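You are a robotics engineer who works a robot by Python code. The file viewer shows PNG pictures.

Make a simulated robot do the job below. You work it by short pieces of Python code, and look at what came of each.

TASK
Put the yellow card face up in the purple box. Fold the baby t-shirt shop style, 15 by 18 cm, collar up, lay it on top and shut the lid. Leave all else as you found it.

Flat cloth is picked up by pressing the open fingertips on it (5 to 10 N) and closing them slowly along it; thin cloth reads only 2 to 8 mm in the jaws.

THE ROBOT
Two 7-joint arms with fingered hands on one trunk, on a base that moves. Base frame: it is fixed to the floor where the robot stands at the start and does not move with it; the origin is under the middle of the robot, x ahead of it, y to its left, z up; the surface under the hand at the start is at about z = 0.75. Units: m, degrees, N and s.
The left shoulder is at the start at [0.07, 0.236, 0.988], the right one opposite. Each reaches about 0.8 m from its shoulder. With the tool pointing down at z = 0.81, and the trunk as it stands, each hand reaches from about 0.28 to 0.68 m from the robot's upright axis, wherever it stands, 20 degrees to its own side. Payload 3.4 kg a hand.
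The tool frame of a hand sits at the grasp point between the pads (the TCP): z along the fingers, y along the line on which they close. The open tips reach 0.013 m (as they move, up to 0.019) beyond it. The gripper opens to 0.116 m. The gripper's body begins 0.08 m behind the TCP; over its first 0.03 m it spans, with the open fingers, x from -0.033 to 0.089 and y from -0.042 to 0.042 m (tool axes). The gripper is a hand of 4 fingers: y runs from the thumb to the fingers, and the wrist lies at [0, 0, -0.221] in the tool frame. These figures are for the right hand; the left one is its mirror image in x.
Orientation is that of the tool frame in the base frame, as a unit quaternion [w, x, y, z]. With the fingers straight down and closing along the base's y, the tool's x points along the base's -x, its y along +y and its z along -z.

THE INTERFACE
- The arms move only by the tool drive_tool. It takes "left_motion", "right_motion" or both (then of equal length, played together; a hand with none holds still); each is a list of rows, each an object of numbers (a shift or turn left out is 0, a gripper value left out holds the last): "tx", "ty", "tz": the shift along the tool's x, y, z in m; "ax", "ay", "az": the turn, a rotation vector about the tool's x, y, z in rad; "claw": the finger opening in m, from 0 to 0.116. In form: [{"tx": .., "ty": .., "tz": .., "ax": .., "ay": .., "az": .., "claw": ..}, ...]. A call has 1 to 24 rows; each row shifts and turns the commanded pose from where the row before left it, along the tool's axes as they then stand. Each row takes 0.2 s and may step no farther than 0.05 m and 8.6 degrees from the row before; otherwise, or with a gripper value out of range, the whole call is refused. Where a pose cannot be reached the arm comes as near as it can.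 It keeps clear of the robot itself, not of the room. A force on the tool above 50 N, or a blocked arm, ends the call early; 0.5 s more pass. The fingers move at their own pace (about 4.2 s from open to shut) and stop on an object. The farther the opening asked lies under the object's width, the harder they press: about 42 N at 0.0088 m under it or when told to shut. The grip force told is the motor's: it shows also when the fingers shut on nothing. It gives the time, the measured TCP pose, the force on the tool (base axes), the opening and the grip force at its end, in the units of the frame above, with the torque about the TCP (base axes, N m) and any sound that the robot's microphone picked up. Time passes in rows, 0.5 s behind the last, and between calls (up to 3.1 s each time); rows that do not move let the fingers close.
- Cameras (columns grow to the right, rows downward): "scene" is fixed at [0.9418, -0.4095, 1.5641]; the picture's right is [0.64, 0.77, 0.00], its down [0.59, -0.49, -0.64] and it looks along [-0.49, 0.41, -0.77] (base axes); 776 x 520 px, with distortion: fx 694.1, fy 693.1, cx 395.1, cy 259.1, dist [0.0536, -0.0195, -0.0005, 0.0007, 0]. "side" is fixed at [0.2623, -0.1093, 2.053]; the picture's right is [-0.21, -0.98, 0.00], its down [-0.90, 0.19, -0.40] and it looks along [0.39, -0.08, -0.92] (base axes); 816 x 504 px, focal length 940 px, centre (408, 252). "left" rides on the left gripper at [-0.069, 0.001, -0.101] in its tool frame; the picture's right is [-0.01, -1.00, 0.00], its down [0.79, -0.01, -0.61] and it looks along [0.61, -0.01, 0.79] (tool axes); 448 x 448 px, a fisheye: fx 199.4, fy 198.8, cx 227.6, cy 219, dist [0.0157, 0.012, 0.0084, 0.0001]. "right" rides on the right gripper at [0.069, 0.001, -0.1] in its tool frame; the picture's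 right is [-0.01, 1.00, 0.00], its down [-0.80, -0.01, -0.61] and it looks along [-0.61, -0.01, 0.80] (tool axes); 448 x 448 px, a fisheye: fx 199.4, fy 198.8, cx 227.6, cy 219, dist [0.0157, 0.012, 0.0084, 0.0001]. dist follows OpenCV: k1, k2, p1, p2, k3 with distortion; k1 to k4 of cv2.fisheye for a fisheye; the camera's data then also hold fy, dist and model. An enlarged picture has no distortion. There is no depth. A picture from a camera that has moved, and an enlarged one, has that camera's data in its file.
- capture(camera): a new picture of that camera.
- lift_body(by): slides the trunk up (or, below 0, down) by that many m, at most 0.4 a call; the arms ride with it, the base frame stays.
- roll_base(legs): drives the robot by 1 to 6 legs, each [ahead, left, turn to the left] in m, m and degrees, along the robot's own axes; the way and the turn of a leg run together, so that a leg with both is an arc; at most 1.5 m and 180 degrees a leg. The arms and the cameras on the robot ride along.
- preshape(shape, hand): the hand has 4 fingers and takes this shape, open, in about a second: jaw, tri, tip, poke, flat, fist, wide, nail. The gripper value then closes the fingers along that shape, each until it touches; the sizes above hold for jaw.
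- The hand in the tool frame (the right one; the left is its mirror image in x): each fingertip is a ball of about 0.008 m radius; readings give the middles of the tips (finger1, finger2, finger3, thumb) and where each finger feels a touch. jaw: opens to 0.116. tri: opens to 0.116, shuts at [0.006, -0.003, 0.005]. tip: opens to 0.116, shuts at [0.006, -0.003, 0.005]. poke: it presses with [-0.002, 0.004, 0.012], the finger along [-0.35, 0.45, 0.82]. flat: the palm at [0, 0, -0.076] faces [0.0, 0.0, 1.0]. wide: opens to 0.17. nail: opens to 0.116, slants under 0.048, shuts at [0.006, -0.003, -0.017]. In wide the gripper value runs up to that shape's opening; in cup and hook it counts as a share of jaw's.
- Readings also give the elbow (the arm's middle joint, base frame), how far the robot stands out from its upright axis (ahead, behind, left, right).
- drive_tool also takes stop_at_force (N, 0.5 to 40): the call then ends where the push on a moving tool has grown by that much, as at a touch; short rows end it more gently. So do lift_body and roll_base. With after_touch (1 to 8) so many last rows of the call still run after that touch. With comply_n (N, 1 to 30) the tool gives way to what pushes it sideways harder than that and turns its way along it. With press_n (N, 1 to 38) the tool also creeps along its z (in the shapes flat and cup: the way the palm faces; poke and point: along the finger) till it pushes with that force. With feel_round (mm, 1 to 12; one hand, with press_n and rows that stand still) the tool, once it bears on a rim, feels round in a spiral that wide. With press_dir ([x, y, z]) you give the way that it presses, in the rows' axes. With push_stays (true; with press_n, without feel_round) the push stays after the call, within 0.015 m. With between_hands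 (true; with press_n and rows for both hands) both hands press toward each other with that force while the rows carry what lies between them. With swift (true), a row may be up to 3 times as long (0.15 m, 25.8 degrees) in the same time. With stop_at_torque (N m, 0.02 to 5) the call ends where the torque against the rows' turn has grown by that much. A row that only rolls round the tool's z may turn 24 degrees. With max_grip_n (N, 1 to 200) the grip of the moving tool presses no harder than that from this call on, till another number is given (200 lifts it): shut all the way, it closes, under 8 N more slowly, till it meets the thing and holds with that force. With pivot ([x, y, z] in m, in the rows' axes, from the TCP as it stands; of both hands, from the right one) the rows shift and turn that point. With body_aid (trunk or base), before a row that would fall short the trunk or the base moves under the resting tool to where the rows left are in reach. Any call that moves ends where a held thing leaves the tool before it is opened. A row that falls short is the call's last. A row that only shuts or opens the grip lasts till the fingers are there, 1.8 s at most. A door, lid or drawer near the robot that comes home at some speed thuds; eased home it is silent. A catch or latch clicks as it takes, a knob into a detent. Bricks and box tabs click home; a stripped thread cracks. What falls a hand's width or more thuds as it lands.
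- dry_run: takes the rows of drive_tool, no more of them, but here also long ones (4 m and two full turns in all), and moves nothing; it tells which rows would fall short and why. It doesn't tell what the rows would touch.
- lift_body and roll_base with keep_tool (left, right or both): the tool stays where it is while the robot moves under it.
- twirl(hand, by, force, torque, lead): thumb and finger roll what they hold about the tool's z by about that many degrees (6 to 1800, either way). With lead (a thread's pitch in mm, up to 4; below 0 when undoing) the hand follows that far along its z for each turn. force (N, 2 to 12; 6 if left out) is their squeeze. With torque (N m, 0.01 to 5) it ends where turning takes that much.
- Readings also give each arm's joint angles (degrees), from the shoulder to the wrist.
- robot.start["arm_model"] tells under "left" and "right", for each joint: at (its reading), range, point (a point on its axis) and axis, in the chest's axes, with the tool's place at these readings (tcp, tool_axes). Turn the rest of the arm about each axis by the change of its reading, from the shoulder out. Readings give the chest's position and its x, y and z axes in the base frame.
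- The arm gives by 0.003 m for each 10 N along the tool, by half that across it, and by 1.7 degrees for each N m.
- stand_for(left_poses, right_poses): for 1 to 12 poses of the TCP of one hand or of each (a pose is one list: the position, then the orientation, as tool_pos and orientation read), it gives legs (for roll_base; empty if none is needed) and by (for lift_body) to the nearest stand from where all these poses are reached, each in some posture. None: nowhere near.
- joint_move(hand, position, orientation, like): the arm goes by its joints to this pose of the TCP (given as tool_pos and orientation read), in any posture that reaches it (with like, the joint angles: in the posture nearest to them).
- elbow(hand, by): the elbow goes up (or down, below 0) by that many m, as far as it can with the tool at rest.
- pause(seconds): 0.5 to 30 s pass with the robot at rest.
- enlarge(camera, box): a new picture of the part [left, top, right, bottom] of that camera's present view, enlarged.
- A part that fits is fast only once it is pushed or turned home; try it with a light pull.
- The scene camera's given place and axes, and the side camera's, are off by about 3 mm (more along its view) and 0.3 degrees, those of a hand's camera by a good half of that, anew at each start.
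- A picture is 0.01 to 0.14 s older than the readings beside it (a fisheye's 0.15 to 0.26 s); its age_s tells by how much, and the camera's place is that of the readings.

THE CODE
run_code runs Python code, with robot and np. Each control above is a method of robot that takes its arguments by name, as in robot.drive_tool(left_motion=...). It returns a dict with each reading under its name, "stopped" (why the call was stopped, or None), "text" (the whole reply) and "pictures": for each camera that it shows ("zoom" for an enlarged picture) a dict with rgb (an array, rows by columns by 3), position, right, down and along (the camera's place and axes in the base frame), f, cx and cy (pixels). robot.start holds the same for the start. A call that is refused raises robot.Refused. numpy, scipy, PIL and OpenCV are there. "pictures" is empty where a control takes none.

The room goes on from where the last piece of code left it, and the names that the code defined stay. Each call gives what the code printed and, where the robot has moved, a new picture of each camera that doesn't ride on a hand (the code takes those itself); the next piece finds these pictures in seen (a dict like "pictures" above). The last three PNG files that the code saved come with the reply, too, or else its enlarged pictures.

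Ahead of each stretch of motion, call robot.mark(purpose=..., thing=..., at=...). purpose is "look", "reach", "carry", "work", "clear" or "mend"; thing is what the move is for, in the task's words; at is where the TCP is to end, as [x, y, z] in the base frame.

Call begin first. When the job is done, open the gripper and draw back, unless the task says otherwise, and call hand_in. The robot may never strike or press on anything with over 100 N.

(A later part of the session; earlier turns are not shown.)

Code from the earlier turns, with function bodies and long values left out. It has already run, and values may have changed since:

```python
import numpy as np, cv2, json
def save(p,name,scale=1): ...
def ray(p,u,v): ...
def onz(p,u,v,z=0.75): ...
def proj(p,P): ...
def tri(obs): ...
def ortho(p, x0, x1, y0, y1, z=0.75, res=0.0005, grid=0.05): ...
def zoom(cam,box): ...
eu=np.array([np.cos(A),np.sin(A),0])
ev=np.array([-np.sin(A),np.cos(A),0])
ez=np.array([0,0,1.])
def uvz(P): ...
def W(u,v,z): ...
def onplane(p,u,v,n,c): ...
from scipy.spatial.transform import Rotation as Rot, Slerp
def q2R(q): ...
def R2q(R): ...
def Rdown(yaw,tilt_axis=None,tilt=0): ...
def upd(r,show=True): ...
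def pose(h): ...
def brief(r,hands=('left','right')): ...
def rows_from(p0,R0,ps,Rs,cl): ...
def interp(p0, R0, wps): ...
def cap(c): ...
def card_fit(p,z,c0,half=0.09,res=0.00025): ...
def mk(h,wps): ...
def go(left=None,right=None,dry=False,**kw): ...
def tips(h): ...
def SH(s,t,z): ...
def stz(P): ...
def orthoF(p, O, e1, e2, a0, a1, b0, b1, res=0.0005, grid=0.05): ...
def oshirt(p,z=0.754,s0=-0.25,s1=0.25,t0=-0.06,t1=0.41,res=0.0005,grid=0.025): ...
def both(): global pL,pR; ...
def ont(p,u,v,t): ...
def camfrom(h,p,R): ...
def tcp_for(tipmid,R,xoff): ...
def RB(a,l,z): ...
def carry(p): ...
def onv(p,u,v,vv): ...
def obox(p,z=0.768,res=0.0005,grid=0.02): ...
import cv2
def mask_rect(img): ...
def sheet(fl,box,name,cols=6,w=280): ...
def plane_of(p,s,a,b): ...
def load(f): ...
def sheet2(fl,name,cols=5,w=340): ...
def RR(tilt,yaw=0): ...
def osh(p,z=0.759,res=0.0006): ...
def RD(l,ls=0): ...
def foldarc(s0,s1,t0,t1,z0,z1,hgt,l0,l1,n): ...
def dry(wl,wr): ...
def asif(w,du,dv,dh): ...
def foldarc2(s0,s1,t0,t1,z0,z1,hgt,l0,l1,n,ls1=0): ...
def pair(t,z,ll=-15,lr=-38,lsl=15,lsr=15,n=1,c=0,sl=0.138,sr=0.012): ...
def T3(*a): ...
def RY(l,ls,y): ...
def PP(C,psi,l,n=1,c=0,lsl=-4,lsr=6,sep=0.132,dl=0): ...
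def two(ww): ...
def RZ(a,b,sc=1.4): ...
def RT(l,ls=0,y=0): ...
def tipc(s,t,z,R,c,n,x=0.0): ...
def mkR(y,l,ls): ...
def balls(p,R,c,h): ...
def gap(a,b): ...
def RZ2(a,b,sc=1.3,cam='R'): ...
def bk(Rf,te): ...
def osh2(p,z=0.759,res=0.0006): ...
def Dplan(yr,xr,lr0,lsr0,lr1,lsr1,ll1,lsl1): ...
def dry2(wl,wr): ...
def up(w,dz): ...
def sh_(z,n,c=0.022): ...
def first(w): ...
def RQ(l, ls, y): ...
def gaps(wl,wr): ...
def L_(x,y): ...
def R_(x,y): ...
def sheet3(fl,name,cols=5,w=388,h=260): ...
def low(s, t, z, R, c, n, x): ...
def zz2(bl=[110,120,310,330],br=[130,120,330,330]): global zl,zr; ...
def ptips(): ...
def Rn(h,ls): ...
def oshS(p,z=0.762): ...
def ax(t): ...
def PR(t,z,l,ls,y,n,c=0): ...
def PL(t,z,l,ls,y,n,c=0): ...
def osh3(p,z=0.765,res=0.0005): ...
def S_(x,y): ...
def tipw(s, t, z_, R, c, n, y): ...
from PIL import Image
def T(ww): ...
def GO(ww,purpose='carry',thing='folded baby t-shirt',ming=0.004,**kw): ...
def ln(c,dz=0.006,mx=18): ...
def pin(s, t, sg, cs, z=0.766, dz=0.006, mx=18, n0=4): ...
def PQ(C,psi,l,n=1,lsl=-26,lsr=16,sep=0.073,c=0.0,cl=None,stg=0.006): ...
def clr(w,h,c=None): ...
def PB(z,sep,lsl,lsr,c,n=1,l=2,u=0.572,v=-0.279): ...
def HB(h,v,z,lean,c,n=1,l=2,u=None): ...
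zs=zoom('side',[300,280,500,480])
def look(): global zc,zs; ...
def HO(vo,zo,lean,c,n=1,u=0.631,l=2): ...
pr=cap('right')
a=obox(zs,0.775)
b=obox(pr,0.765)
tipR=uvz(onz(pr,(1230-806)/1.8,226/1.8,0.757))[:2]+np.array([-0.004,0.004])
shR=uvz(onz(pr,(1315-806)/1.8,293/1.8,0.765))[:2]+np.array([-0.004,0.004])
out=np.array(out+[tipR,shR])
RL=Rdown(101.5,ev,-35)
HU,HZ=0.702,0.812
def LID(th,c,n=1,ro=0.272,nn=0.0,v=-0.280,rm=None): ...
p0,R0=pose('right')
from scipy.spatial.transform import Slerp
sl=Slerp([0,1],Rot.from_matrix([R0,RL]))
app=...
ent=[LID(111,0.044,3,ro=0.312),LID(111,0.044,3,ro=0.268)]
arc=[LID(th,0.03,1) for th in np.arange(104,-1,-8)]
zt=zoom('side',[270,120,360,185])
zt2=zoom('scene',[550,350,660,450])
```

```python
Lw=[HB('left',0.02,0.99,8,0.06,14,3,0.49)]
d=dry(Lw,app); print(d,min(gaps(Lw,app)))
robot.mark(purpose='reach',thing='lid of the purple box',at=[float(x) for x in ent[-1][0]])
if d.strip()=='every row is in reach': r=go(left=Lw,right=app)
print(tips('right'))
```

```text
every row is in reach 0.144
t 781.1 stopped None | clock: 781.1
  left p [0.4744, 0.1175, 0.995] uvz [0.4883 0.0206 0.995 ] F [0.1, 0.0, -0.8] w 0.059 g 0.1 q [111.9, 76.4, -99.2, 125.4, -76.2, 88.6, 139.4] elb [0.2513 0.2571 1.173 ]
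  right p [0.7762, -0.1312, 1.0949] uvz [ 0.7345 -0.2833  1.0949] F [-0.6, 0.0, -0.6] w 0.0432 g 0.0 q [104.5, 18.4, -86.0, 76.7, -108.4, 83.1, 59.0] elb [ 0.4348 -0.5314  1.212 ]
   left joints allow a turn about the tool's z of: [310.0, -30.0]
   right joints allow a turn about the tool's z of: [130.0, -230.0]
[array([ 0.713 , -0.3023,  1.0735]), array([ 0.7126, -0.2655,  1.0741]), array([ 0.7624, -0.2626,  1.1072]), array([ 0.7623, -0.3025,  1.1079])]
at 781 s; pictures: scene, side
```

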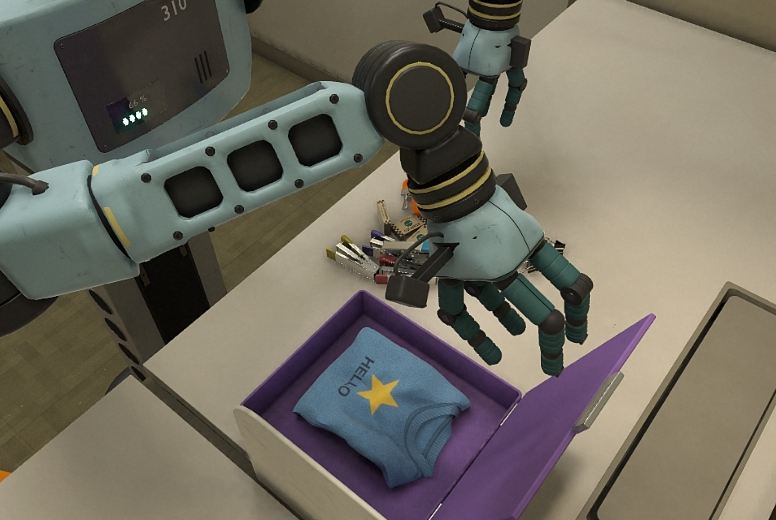

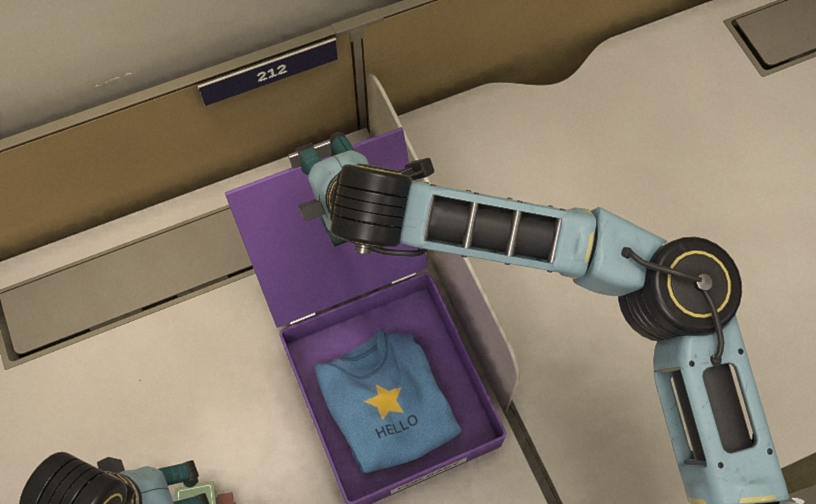

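```python
both(); zr=zoom('right',[130,110,330,330]); save(zr['rgb'],'z1.png',1.8)
zc=zoom('scene',[270,280,520,510]); Image.fromarray(zc['rgb']).save('z2.png')
```

```text
at 781 s; pictures: lr.png, z1.png, z2.png
```

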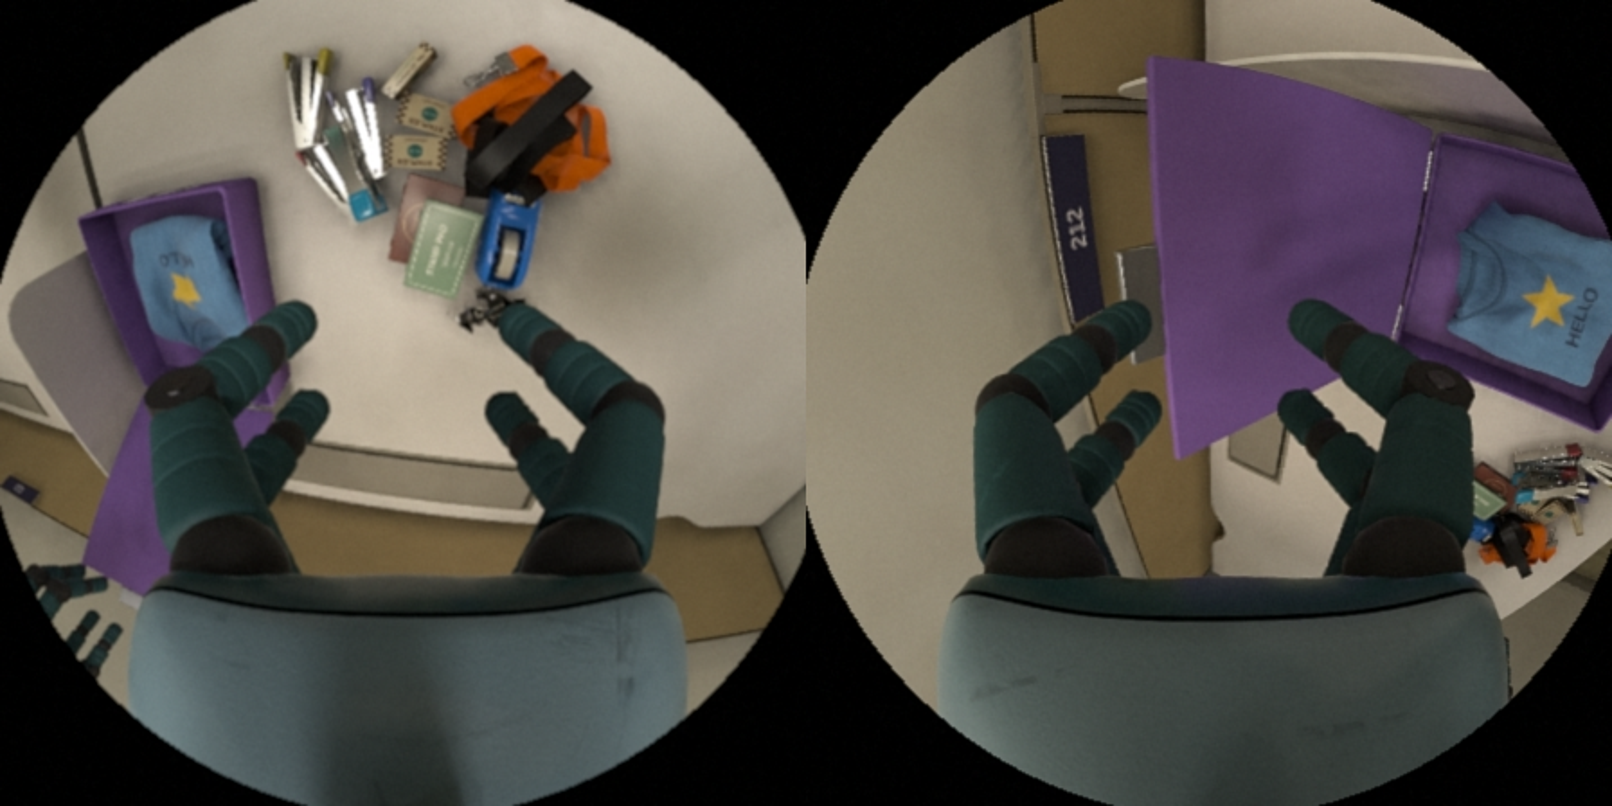

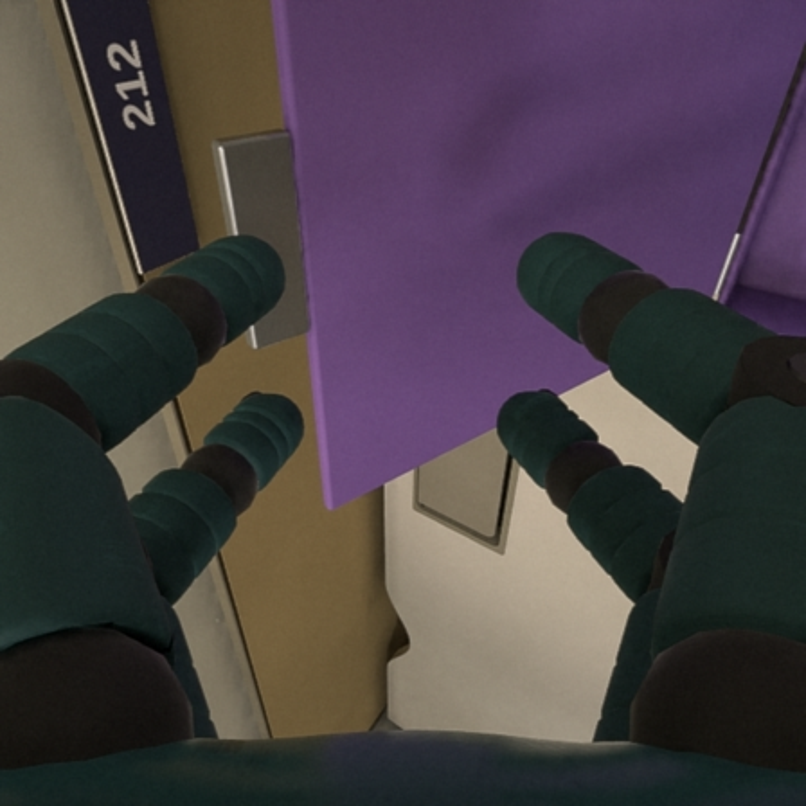

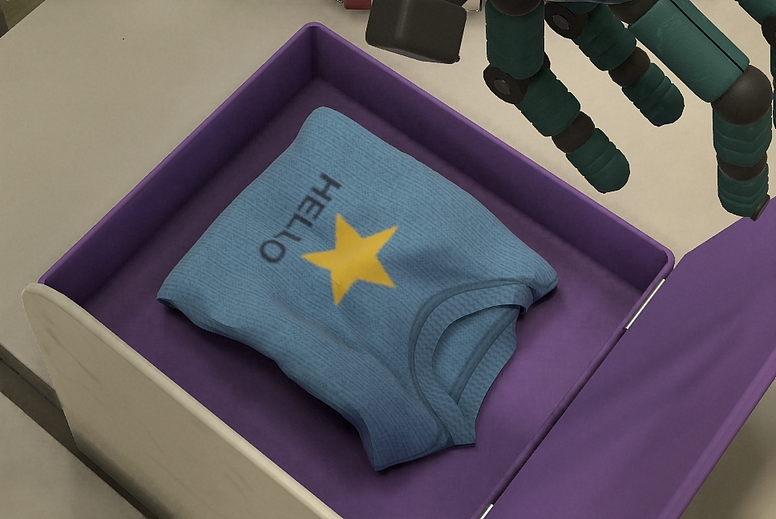

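```python
zs=zoom('side',[300,280,500,480]); a=obox(zs,0.772); print(mask_rect(a)); save(a,'o.png',1.4)
for nm,o in dict(tipR=[(zr,222/1.8,144/1.8),(zt2,282,381),(zt,563,158)],tipL=[(zr,256/1.8,347/1.8),(zt2,460,111),(zt,211,290)],baseR=[(zr,288/1.8,131/1.8),(zt2,218,407),(zt,590,248)]).items():
    X,e=tri(o); X2,e2=tri(o[:2]); q=uvz(X2); print(nm,uvz(X),e,q,e2,'r',np.hypot(q[0]-HU,q[2]-HZ),'th',np.degrees(np.arctan2(q[2]-HZ,-(q[0]-HU))))
for w in ent: print([uvz(w[0]+w[1]@np.array([0,y*0.03,0.005])) for y in(-1,1)])
```

```text
{'minrect': (18.7, 15.5, 84.9), 'box': (15.600000000000001, 19.0), 'fill': 0.87, 'v': (-0.189, -0.345), 'u': (0.46699999999999997, 0.657)}
tipR [ 0.8007 -0.3098  1.0742] [0.0021, 0.002, 0.001] [ 0.8011 -0.3103  1.075 ] [0.0019, 0.0019] r 0.2810155599889263 th 110.64400801614491
tipL [ 0.8004 -0.2513  1.0743] [0.0012, 0.0012, 0.0008] [ 0.8008 -0.2514  1.0747] [0.0011, 0.0011] r 0.2806405207257114 th 110.60394481866966
baseR [ 0.7938 -0.3103  1.0576] [0.0023, 0.0022, 0.0012] [ 0.7941 -0.3109  1.0586] [0.0021, 0.0021] r 0.2632978229727697 th 110.48466327438192
[array([ 0.8205, -0.28  ,  1.0738]), array([ 0.7713, -0.28  ,  1.0394])]
[array([ 0.8137, -0.28  ,  1.0562]), array([ 0.7646, -0.28  ,  1.0218])]
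at 781 s; pictures: o.png
```

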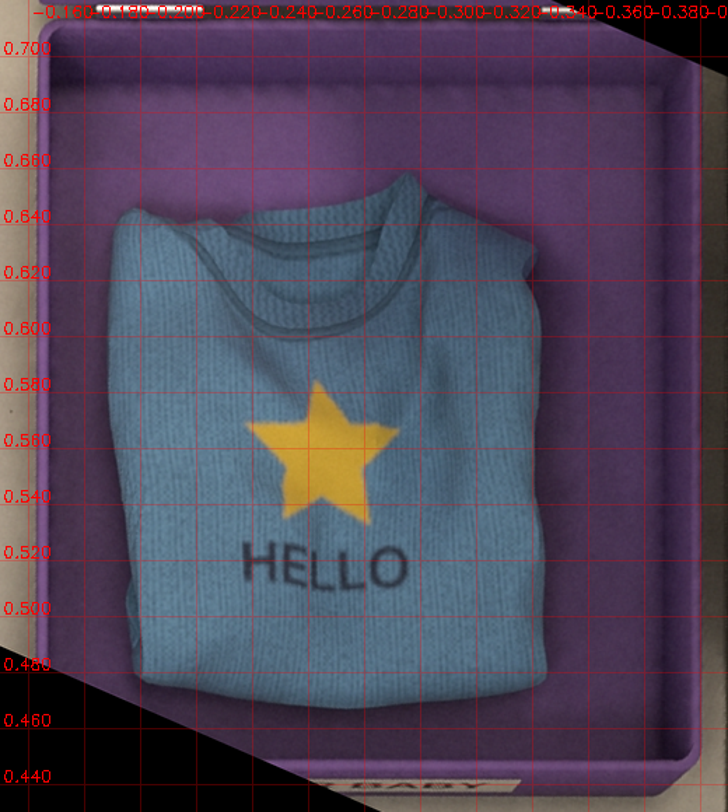

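```python
ent=[LID(111.2,0.044,3,rm=0.286),LID(111.2,0.044,3,ro=0.269)]
a1=[LID(109,0.038,1,ro=0.270),LID(105,0.034,1,ro=0.271),LID(100,0.030,1,ro=0.271),LID(95,0.028,1,ro=0.271)]
d=dry(None,ent+a1); print(d)
if d.strip()=='every row is in reach':
    r=go(right=ent); print(tips('right'))
    if r['stopped'] is None and np.linalg.norm(r['right_wrist_force'])<4:
        robot.mark(purpose='work',thing='lid of the purple box',at=[float(x) for x in LID(0,0.034)[0]])
        r=go(right=a1); print(tips('right'))
```

```text
every row is in reach
t 782.8 stopped None | clock: 782.8
  right p [0.8273, -0.1181, 1.044] uvz [ 0.7871 -0.2807  1.044 ] F [-0.5, -0.5, -0.7] w 0.0436 g 0.0 q [99.0, 11.7, -88.5, 61.5, -111.1, 74.7, 52.6] elb [ 0.4453 -0.4998  1.187 ]
   right joints allow a turn about the tool's z of: [120.0, -220.0]
[array([ 0.7657, -0.2996,  1.0226]), array([ 0.7654, -0.2628,  1.0231]), array([ 0.8151, -0.26  ,  1.0563]), array([ 0.8149, -0.2999,  1.0571])]
t 784.3 stopped stopped in row 4 (right hand): the held thing left the tool; the commanded pose is now the measured one | clock: 784.3
  right p [0.7632, -0.1317, 1.0716] uvz [ 0.7216 -0.2812  1.0716] F [-0.6, -0.2, -0.9] w 0.0274 g 0.1 q [102.6, 20.5, -86.9, 82.6, -110.3, 82.6, 63.2] elb [ 0.435  -0.5406  1.203 ]
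   right joints allow a turn about the tool's z of: [130.0, -230.0]
   stopped in row 4 (right hand): the held thing left the tool; the commanded pose is now the measured one
[array([ 0.7078, -0.3008,  1.0556]), array([ 0.707 , -0.2626,  1.0551]), array([ 0.741 , -0.2623,  1.0805]), array([ 0.7407, -0.3001,  1.0806])]
at 784 s; pictures: scene, side
```

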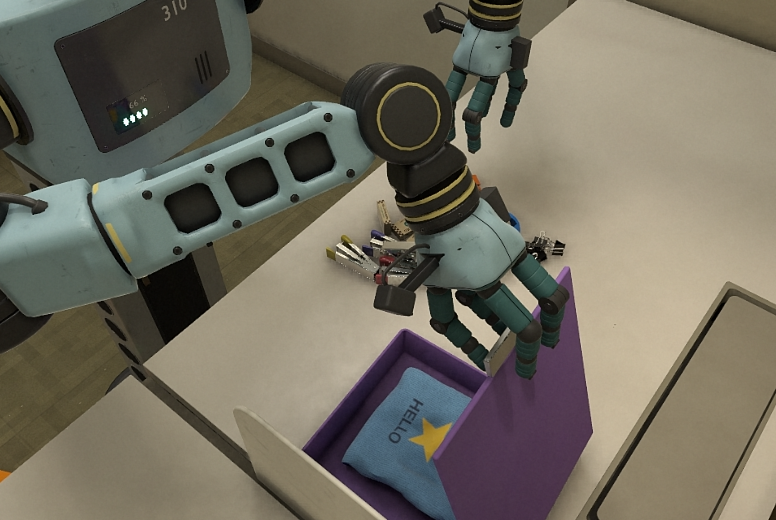

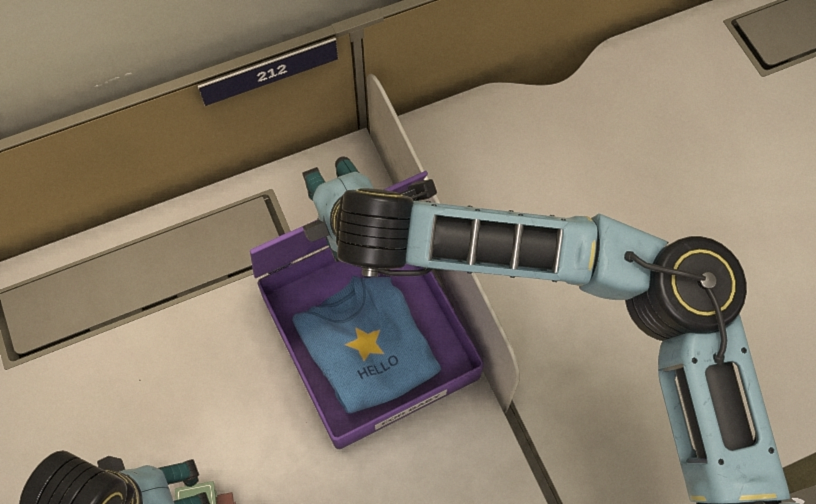

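```python
zr=zoom('right',[130,110,330,330]); save(zr['rgb'],'z1.png',1.6)
```

```text
at 784 s; pictures: z1.png
```

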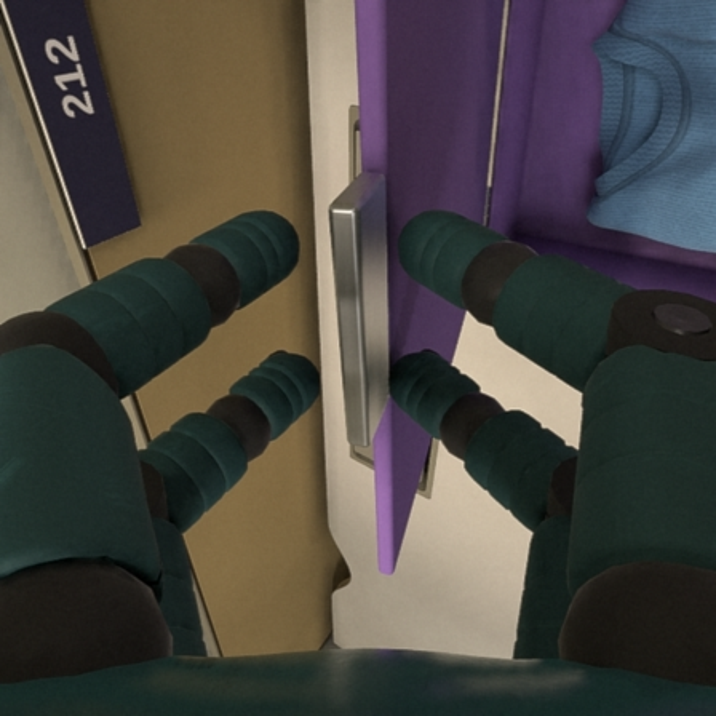

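```python
zs=zoom('side',[230,220,510,470]); zc=zoom('scene',[270,250,630,520])
Image.fromarray(zs['rgb']).save('z1.png'); Image.fromarray(zc['rgb']).save('z2.png'); both()
print(r['text'])
```

```text
clock: 784.3
left_tool_pos: [0.4754, 0.1172, 0.9949]
left_orientation: [0.067, 0.991, 0.107, 0.035]
left_wrist_force: [-0.3, 0.1, -1.2]
left_wrist_torque: [-0.05, -0.02, 0.01]
left_width: 0.059
left_finger_force: 0.0
left_shape: jaw
left_fingertips: [[-0.0192, 0.038, 0.0049], [0.0193, 0.038, 0.005], [0.0184, -0.0382, 0.0047], [-0.0183, -0.037, 0.0037]]
left_joint angles: [111.9, 76.2, -99.1, 125.3, -76.1, 88.5, 139.5]
left_elbow: [0.196, 0.302, 1.173]
right_tool_pos: [0.7632, -0.1317, 1.0716]
right_orientation: [-0.234, 0.741, -0.601, 0.188]
right_wrist_force: [-0.6, -0.2, -0.9]
right_wrist_torque: [0.07, -0.17, 0.05]
right_width: 0.0274
right_finger_force: 0.1
right_shape: jaw
right_fingertips: [[0.0195, 0.0206, 0.0051], [-0.0187, 0.0213, 0.0053], [-0.0188, -0.0211, 0.0039], [0.019, -0.0207, 0.0034]]
right_joint angles: [102.6, 20.5, -86.9, 82.6, -110.3, 82.6, 63.2]
right_elbow: [0.534, -0.443, 1.203]
right joints allow a turn about the tool's z of: [130.0, -230.0]
trunk travel left (down, up): [-0.65, 0.29]
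robot x, y, heading: [0.1456, -0.219, 12.2]
stands out: [0.65, 0.26, 0.56, 0.37]
chest position: [0.1506, -0.2134, 1.143]
chest axes: [[0.9771, 0.2129, -0.0032], [-0.2129, 0.9771, -0.001], [0.0029, 0.0017, 1.0]]
stopped in row 4 (right hand): the held thing left the tool; the commanded pose is now the measured one
at 784 s; pictures: z1.png, z2.png, lr.png
```

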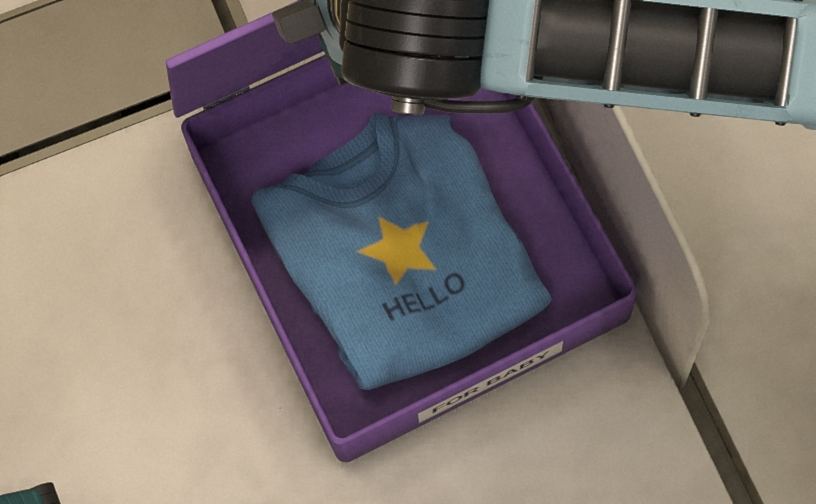

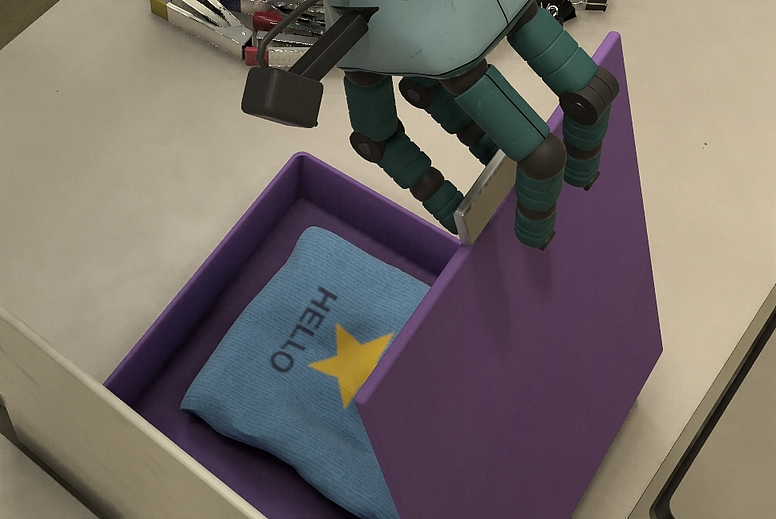

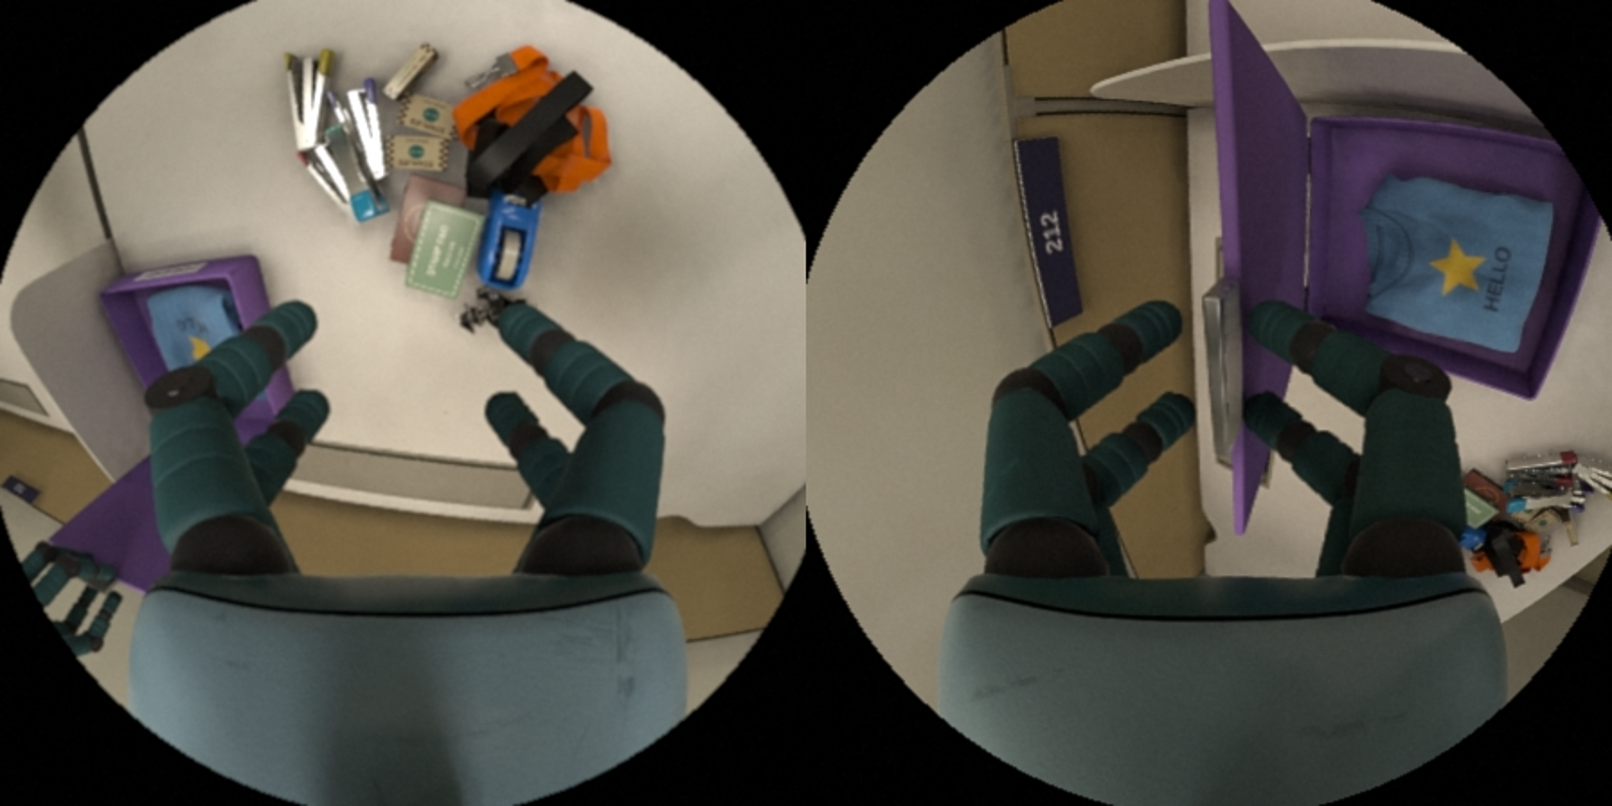

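```python
pr=cap('right'); pl=cap('left')
PR=lambda x,y:(pr,(x-806)/1.8,y/1.8); PL=lambda x,y:(pl,x/1.8,y/1.8)
for nm,o in dict(FL=[(zs,339,440),(zc,301,155),PR(1533,396),PL(252,260)],FR=[(zs,633,291),PL(105,294)],BL=[(zs,185,122),PR(1312,338)],lidTL=[(zs,168,64),(zc,614,34),PR(1240,531)],lidBL=[(zs,177,115),(zc,660,349)],tabR=[(zr,332/1.6,208/1.6),(zc,456,213)]).items():
    X,e=tri(o); print(nm,uvz(X),e)
print('side z=.81',[uvz(onz(zs,x,y,0.81)) for x,y in[(339,440),(633,291),(185,122)]])
print('right z=.81',[uvz(onz(*PR(x,y),0.81)) for x,y in[(1533,396),(1313,120),(1312,300),(1560,148)]])
a=orthoF(zs,ez*0.772,eu,ev,0.50,0.80,-0.41,-0.14,0.0005,0.02); save(a,'o.png',1.4); print(mask_rect(a))
```

```text
FL [ 0.5263 -0.1758  0.7875] [0.0092, 0.0032, 0.005, 0.0074]
FR [ 0.5475 -0.4046  0.8011] [0.0028, 0.0028]
BL [ 0.7737 -0.1664  0.8194] [0.0029, 0.0029]
lidTL [ 0.7115 -0.1683  1.0587] [0.0019, 0.0011, 0.0028]
lidBL [ 0.7897 -0.1613  0.8103] [0.0018, 0.0018]
tabR [ 0.7145 -0.3161  1.0873] [0.0001, 0.0001]
side z=.81 [array([ 0.5276, -0.182 ,  0.81  ]), array([ 0.5424, -0.4032,  0.81  ]), array([ 0.781 , -0.1659,  0.81  ])]
right z=.81 [array([ 0.5302, -0.1879,  0.81  ]), array([ 0.7958, -0.3899,  0.81  ]), array([ 0.78  , -0.2069,  0.81  ]), array([ 0.586 , -0.4022,  0.81  ])]
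{'minrect': (18.9, 15.9, 81.9), 'box': (16.650000000000002, 19.200000000000003), 'fill': 0.86, 'v': (-0.1995, -0.366), 'u': (0.476, 0.6679999999999999)}
at 784 s; pictures: o.png
```

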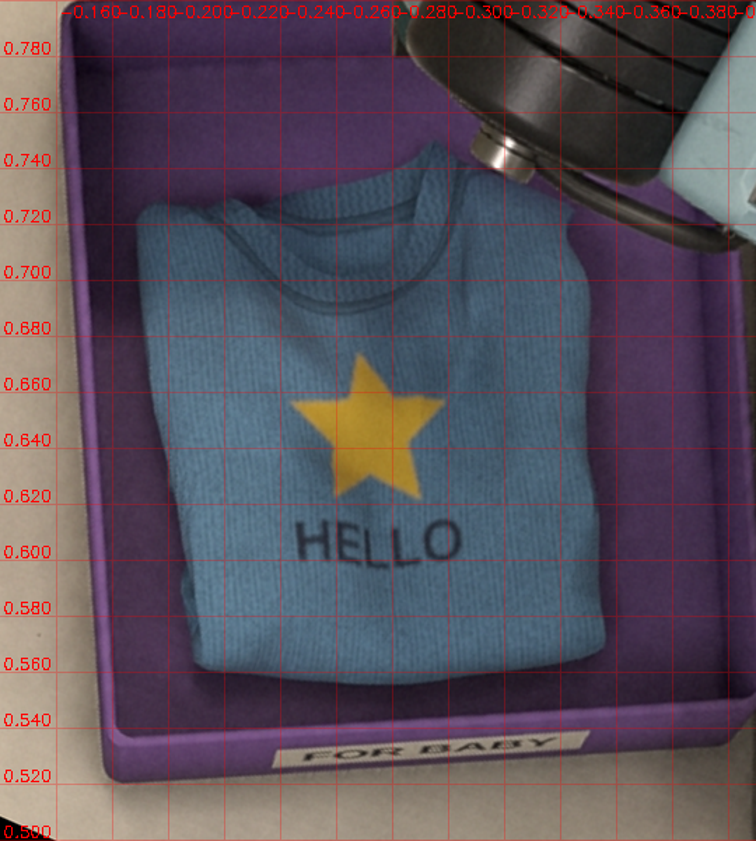

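```python
BY=3.7; Hm=W(0.797,-0.276,0.812)
def LD(th,c,rl,n=1,nl=-0.0115):
    Rz=Rot.from_euler('z',BY,degrees=True).as_matrix(); e1=Rz@eu; R=Rz@RL
    t=np.radians(th); er=-np.cos(t)*e1+np.sin(t)*ez; en=np.sin(t)*e1+np.cos(t)*ez
    return (Hm+rl*er+nl*en-R@np.array([0,0.008+c/2,0.005]),R,c,n)
CMD={}
w=LD(72.3,0.0274,0.259); print(uvz(w[0]),uvz(pose('right')[0]))
a2=[LD(72,0.032,0.258),LD(70,0.037,0.257),LD(66,0.042,0.259),LD(61,0.044,0.264),LD(55,0.044,0.268),LD(49,0.044,0.270),LD(43,0.044,0.271),LD(37,0.044,0.271),LD(32,0.044,0.271)]
a3=[LD(t,0.044,0.271) for t in(26,20,15,11,8,5,3,1,0,-1.5,-2.7)]
d=dry(None,a2+a3); print(d)
robot.mark(purpose='work',thing='lid of the purple box',at=[float(x) for x in a3[-1][0]])
if d.strip()=='every row is in reach': r=go(right=a2); print(tips('right'))
```

```text
[ 0.7224 -0.2808  1.0718] [ 0.7216 -0.2812  1.0716]
every row is in reach
t 786.7 stopped None | clock: 786.7
  right p [0.6286, -0.1684, 0.9677] uvz [ 0.5824 -0.2903  0.9677] F [-0.1, -0.1, -0.7] w 0.0436 g 0.0 q [95.0, 34.1, -93.5, 122.3, -121.9, 84.9, 87.8] elb [ 0.4185 -0.6015  1.163 ]
   right joints allow a turn about the tool's z of: [120.0, -270.0]
[array([ 0.562 , -0.3108,  0.9462]), array([ 0.5597, -0.2728,  0.9464]), array([ 0.6076, -0.2696,  0.9821]), array([ 0.6107, -0.3073,  0.9808])]
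at 787 s; pictures: scene, side
```

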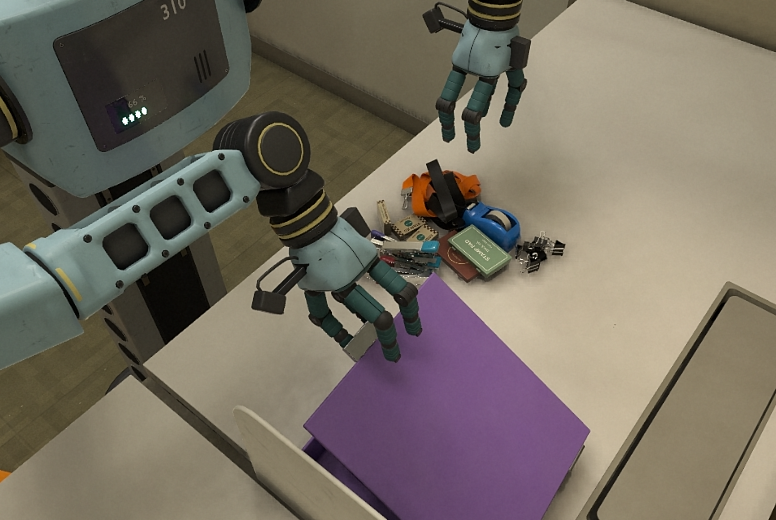

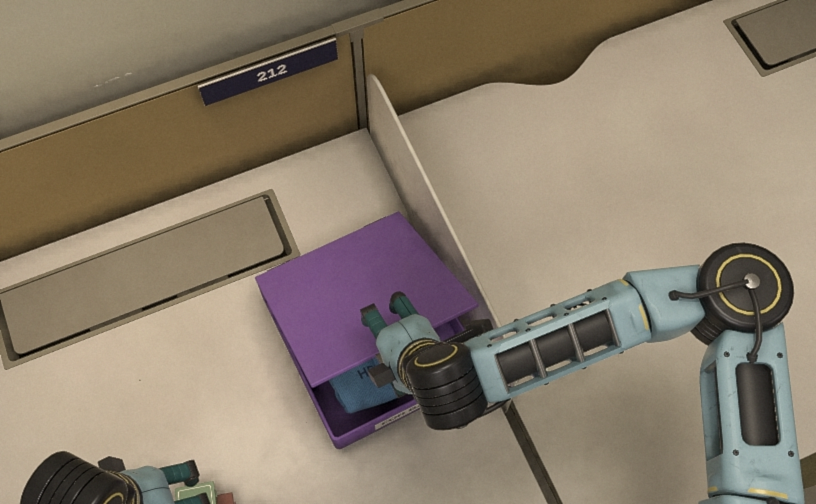

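```python
both(); zr=zoom('right',[130,110,330,330]); save(zr['rgb'],'z1.png',1.6)
```

```text
at 787 s; pictures: lr.png, z1.png
```

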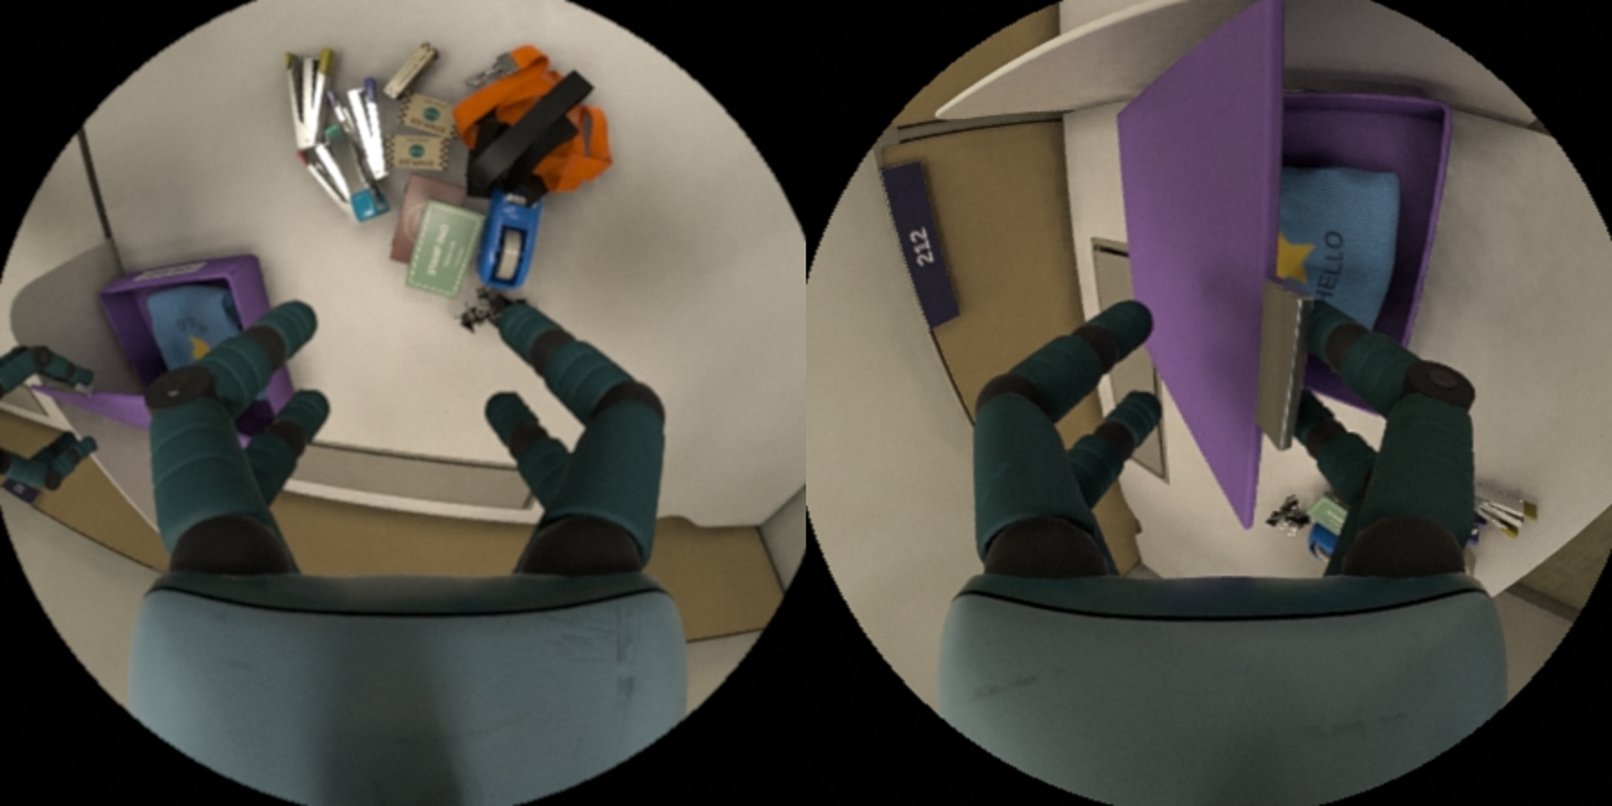

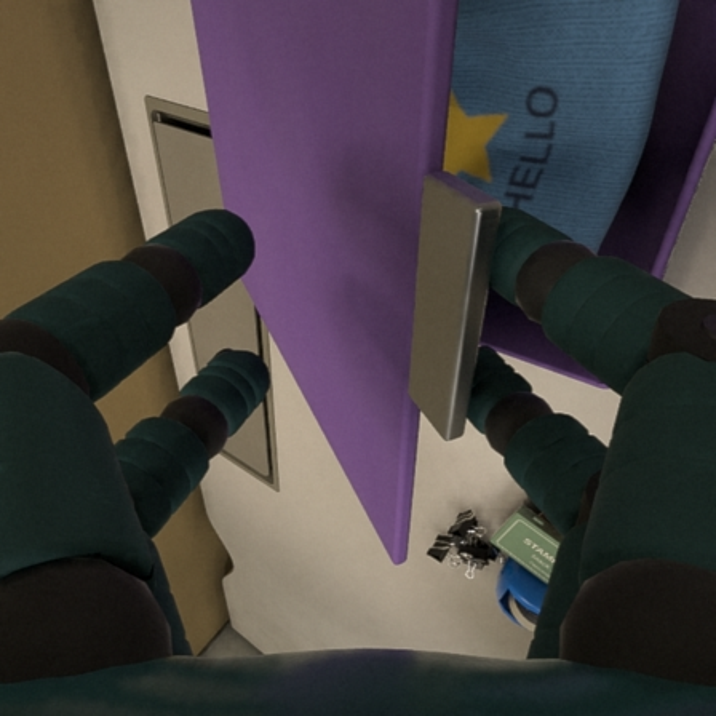

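```python
pr=cap('right'); PR=lambda x,y:(pr,(x-806)/1.8,y/1.8)
e1=Rot.from_euler('z',BY,degrees=True).as_matrix()@eu
for x,y in[(1450,130),(1443,200),(1432,270),(1415,340)]:
    X=onz(*PR(x,y),0.81); print(uvz(X),round(float(-(X-Hm)@e1),4))
zc=zoom('scene',[310,300,410,390]); Image.fromarray(zc['rgb']).save('z2.png')
```

```text
[ 0.5379 -0.3934  0.81  ] 0.2661
[ 0.5332 -0.3517  0.81  ] 0.2682
[ 0.5283 -0.3072  0.81  ] 0.2702
[ 0.5241 -0.2566  0.81  ] 0.2711
at 787 s; pictures: z2.png
```

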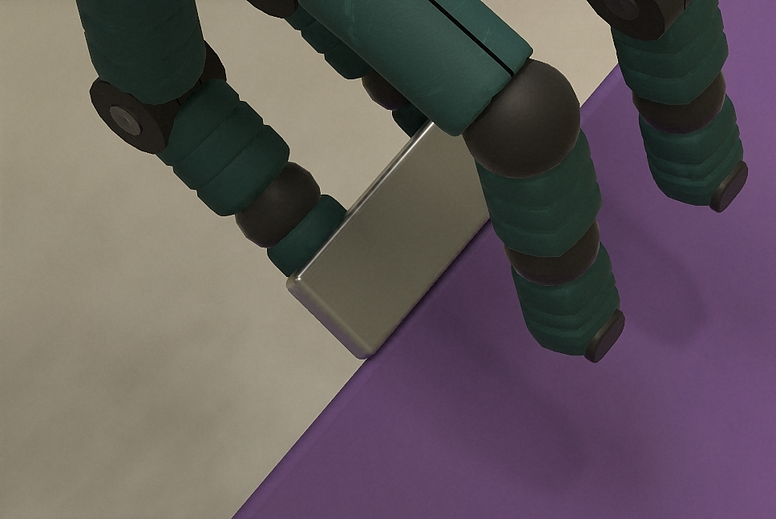

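```python
for nm,o in dict(tip=[(zr,482/1.6,210/1.6),(zc,292,284)],base=[(zr,425/1.6,178/1.6),(zc,367,356)]).items():
    X,e=tri(o); d=X-Hm; print(nm,uvz(X),e,'r',np.hypot(d@e1,d[2]),'th',np.degrees(np.arctan2(d[2],-d@e1)))
z3=zoom('right',[280,40,400,240]); save(z3['rgb'],'z1.png',1.8)
zs=zoom('side',[300,370,440,460]); Image.fromarray(zs['rgb']).save('z2.png')
print(uvz(z3['position']))
```

```text
tip [ 0.5603 -0.3219  0.9594] [0.0001, 0.0001] r 0.2809524361541549 th 31.640002829991467
base [ 0.5767 -0.3212  0.951 ] [0.0001, 0.0001] r 0.26257647808839524 th 31.96745768908503
[ 0.5288 -0.3625  1.0503]
at 787 s; pictures: z1.png, z2.png
```

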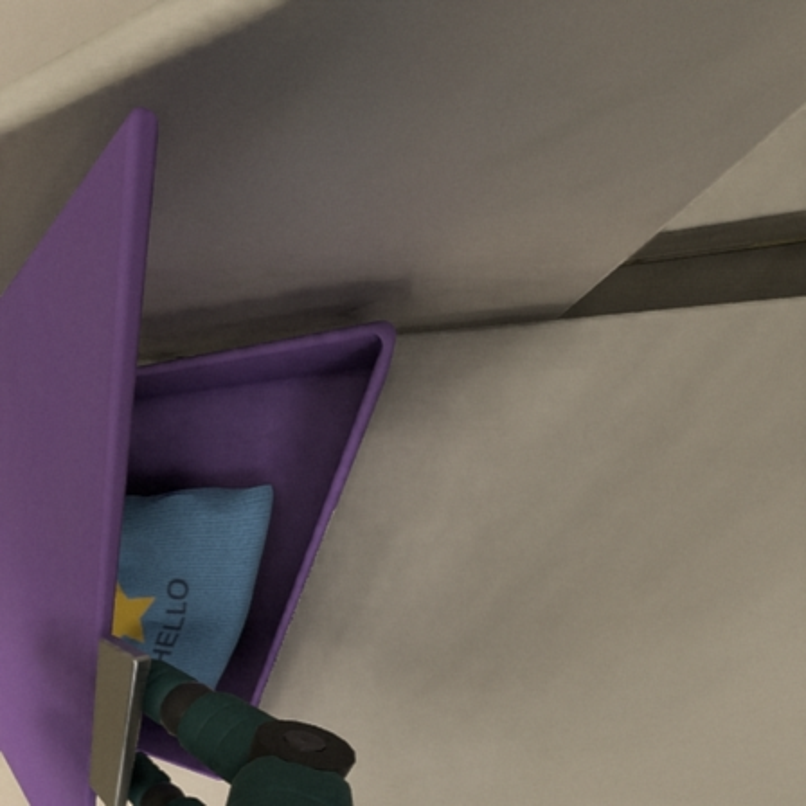

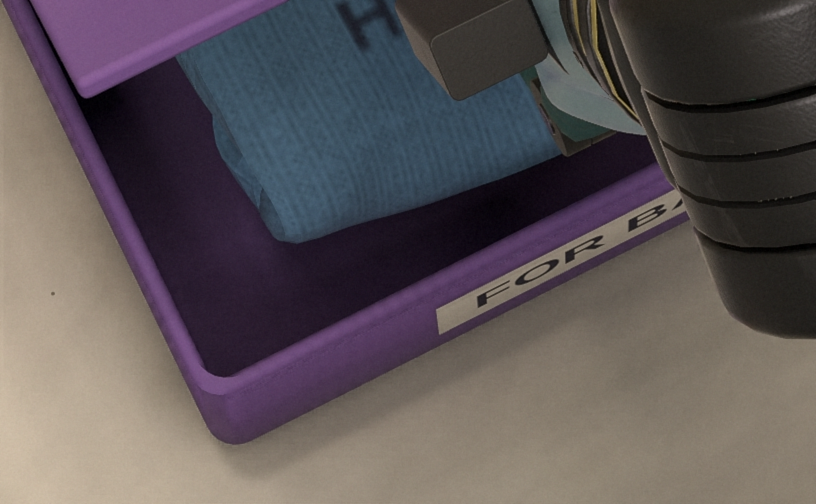

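```python
for x,y in[(392,355),(337,505),(264,695)]:
    X=onz(z3,x/1.8,y/1.8,0.81); print(uvz(X),round(float(-(X-Hm)@e1),4))
for x,y in[(235,444),(640,240)]:
    X=onz(zs,x,y,0.75); print('side foot',uvz(X),round(float(-(X-Hm)@e1),4))
for x,y in[(228,393),(600,202)]:
    X=onz(zs,x,y,0.81); print('side top',uvz(X),round(float(-(X-Hm)@e1),4))
```

```text
[ 0.5379 -0.4006  0.81  ] 0.2666
[ 0.5337 -0.354   0.81  ] 0.2678
[ 0.5266 -0.2571  0.81  ] 0.2686
side foot [ 0.5256 -0.1816  0.75  ] 0.2648
side foot [ 0.5326 -0.2941  0.75  ] 0.265
side top [ 0.5241 -0.1836  0.81  ] 0.2664
side top [ 0.5312 -0.2827  0.81  ] 0.2656
at 787 s; pictures: none, as the robot has not moved
```

```python
a3=[LD(t,0.044,rl) for t,rl in((26,0.272),(20,0.273),(15,0.274),(11,0.275),(8,0.276),(5.5,0.277),(3.5,0.277),(2,0.277),(1,0.277),(0,0.277),(-1,0.277))]
d=dry(None,a3); print(d)
if d.strip()=='every row is in reach': r=go(right=a3); print(tips('right'))
```

```text
every row is in reach
t 789.4 stopped None | clock: 789.4
  right p [0.5891, -0.1793, 0.8169] uvz [ 0.5415 -0.2931  0.8169] F [-1.3, -0.2, -0.6] w 0.0443 g 0.1 q [79.9, 31.7, -109.3, 122.7, -146.9, 78.8, 101.2] elb [ 0.4181 -0.5933  1.09  ]
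   right joints allow a turn about the tool's z of: [90.0, -310.0]
   heard: thud
[array([ 0.5211, -0.3136,  0.7954]), array([ 0.5184, -0.276 ,  0.7958]), array([ 0.5667, -0.2724,  0.8313]), array([ 0.5698, -0.3101,  0.8299])]
at 789 s; pictures: scene, side
```

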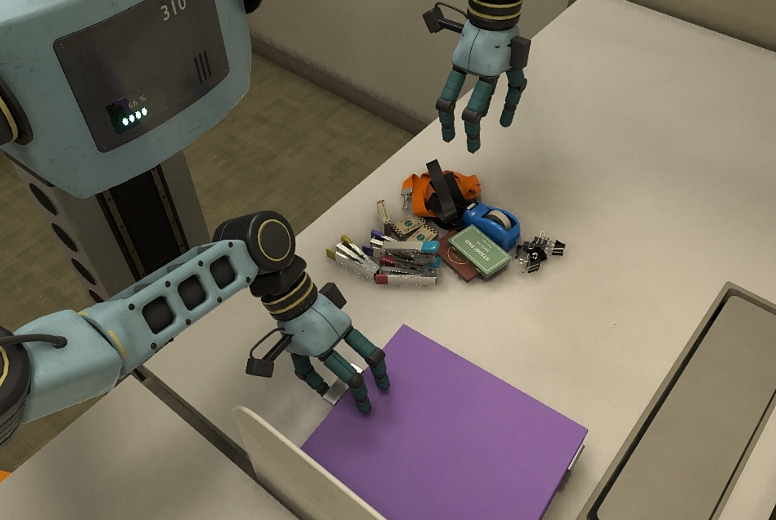

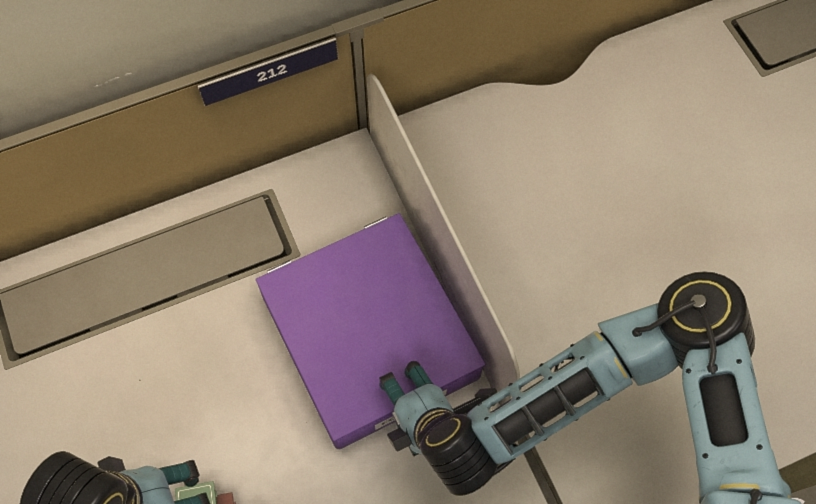

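```python
both(); zr=zoom('right',[130,110,330,330]); save(zr['rgb'],'z1.png',1.6)
zl=zoom('left',[40,120,190,270]); save(zl['rgb'],'z2.png',1.6)
```

```text
at 789 s; pictures: lr.png, z1.png, z2.png
```

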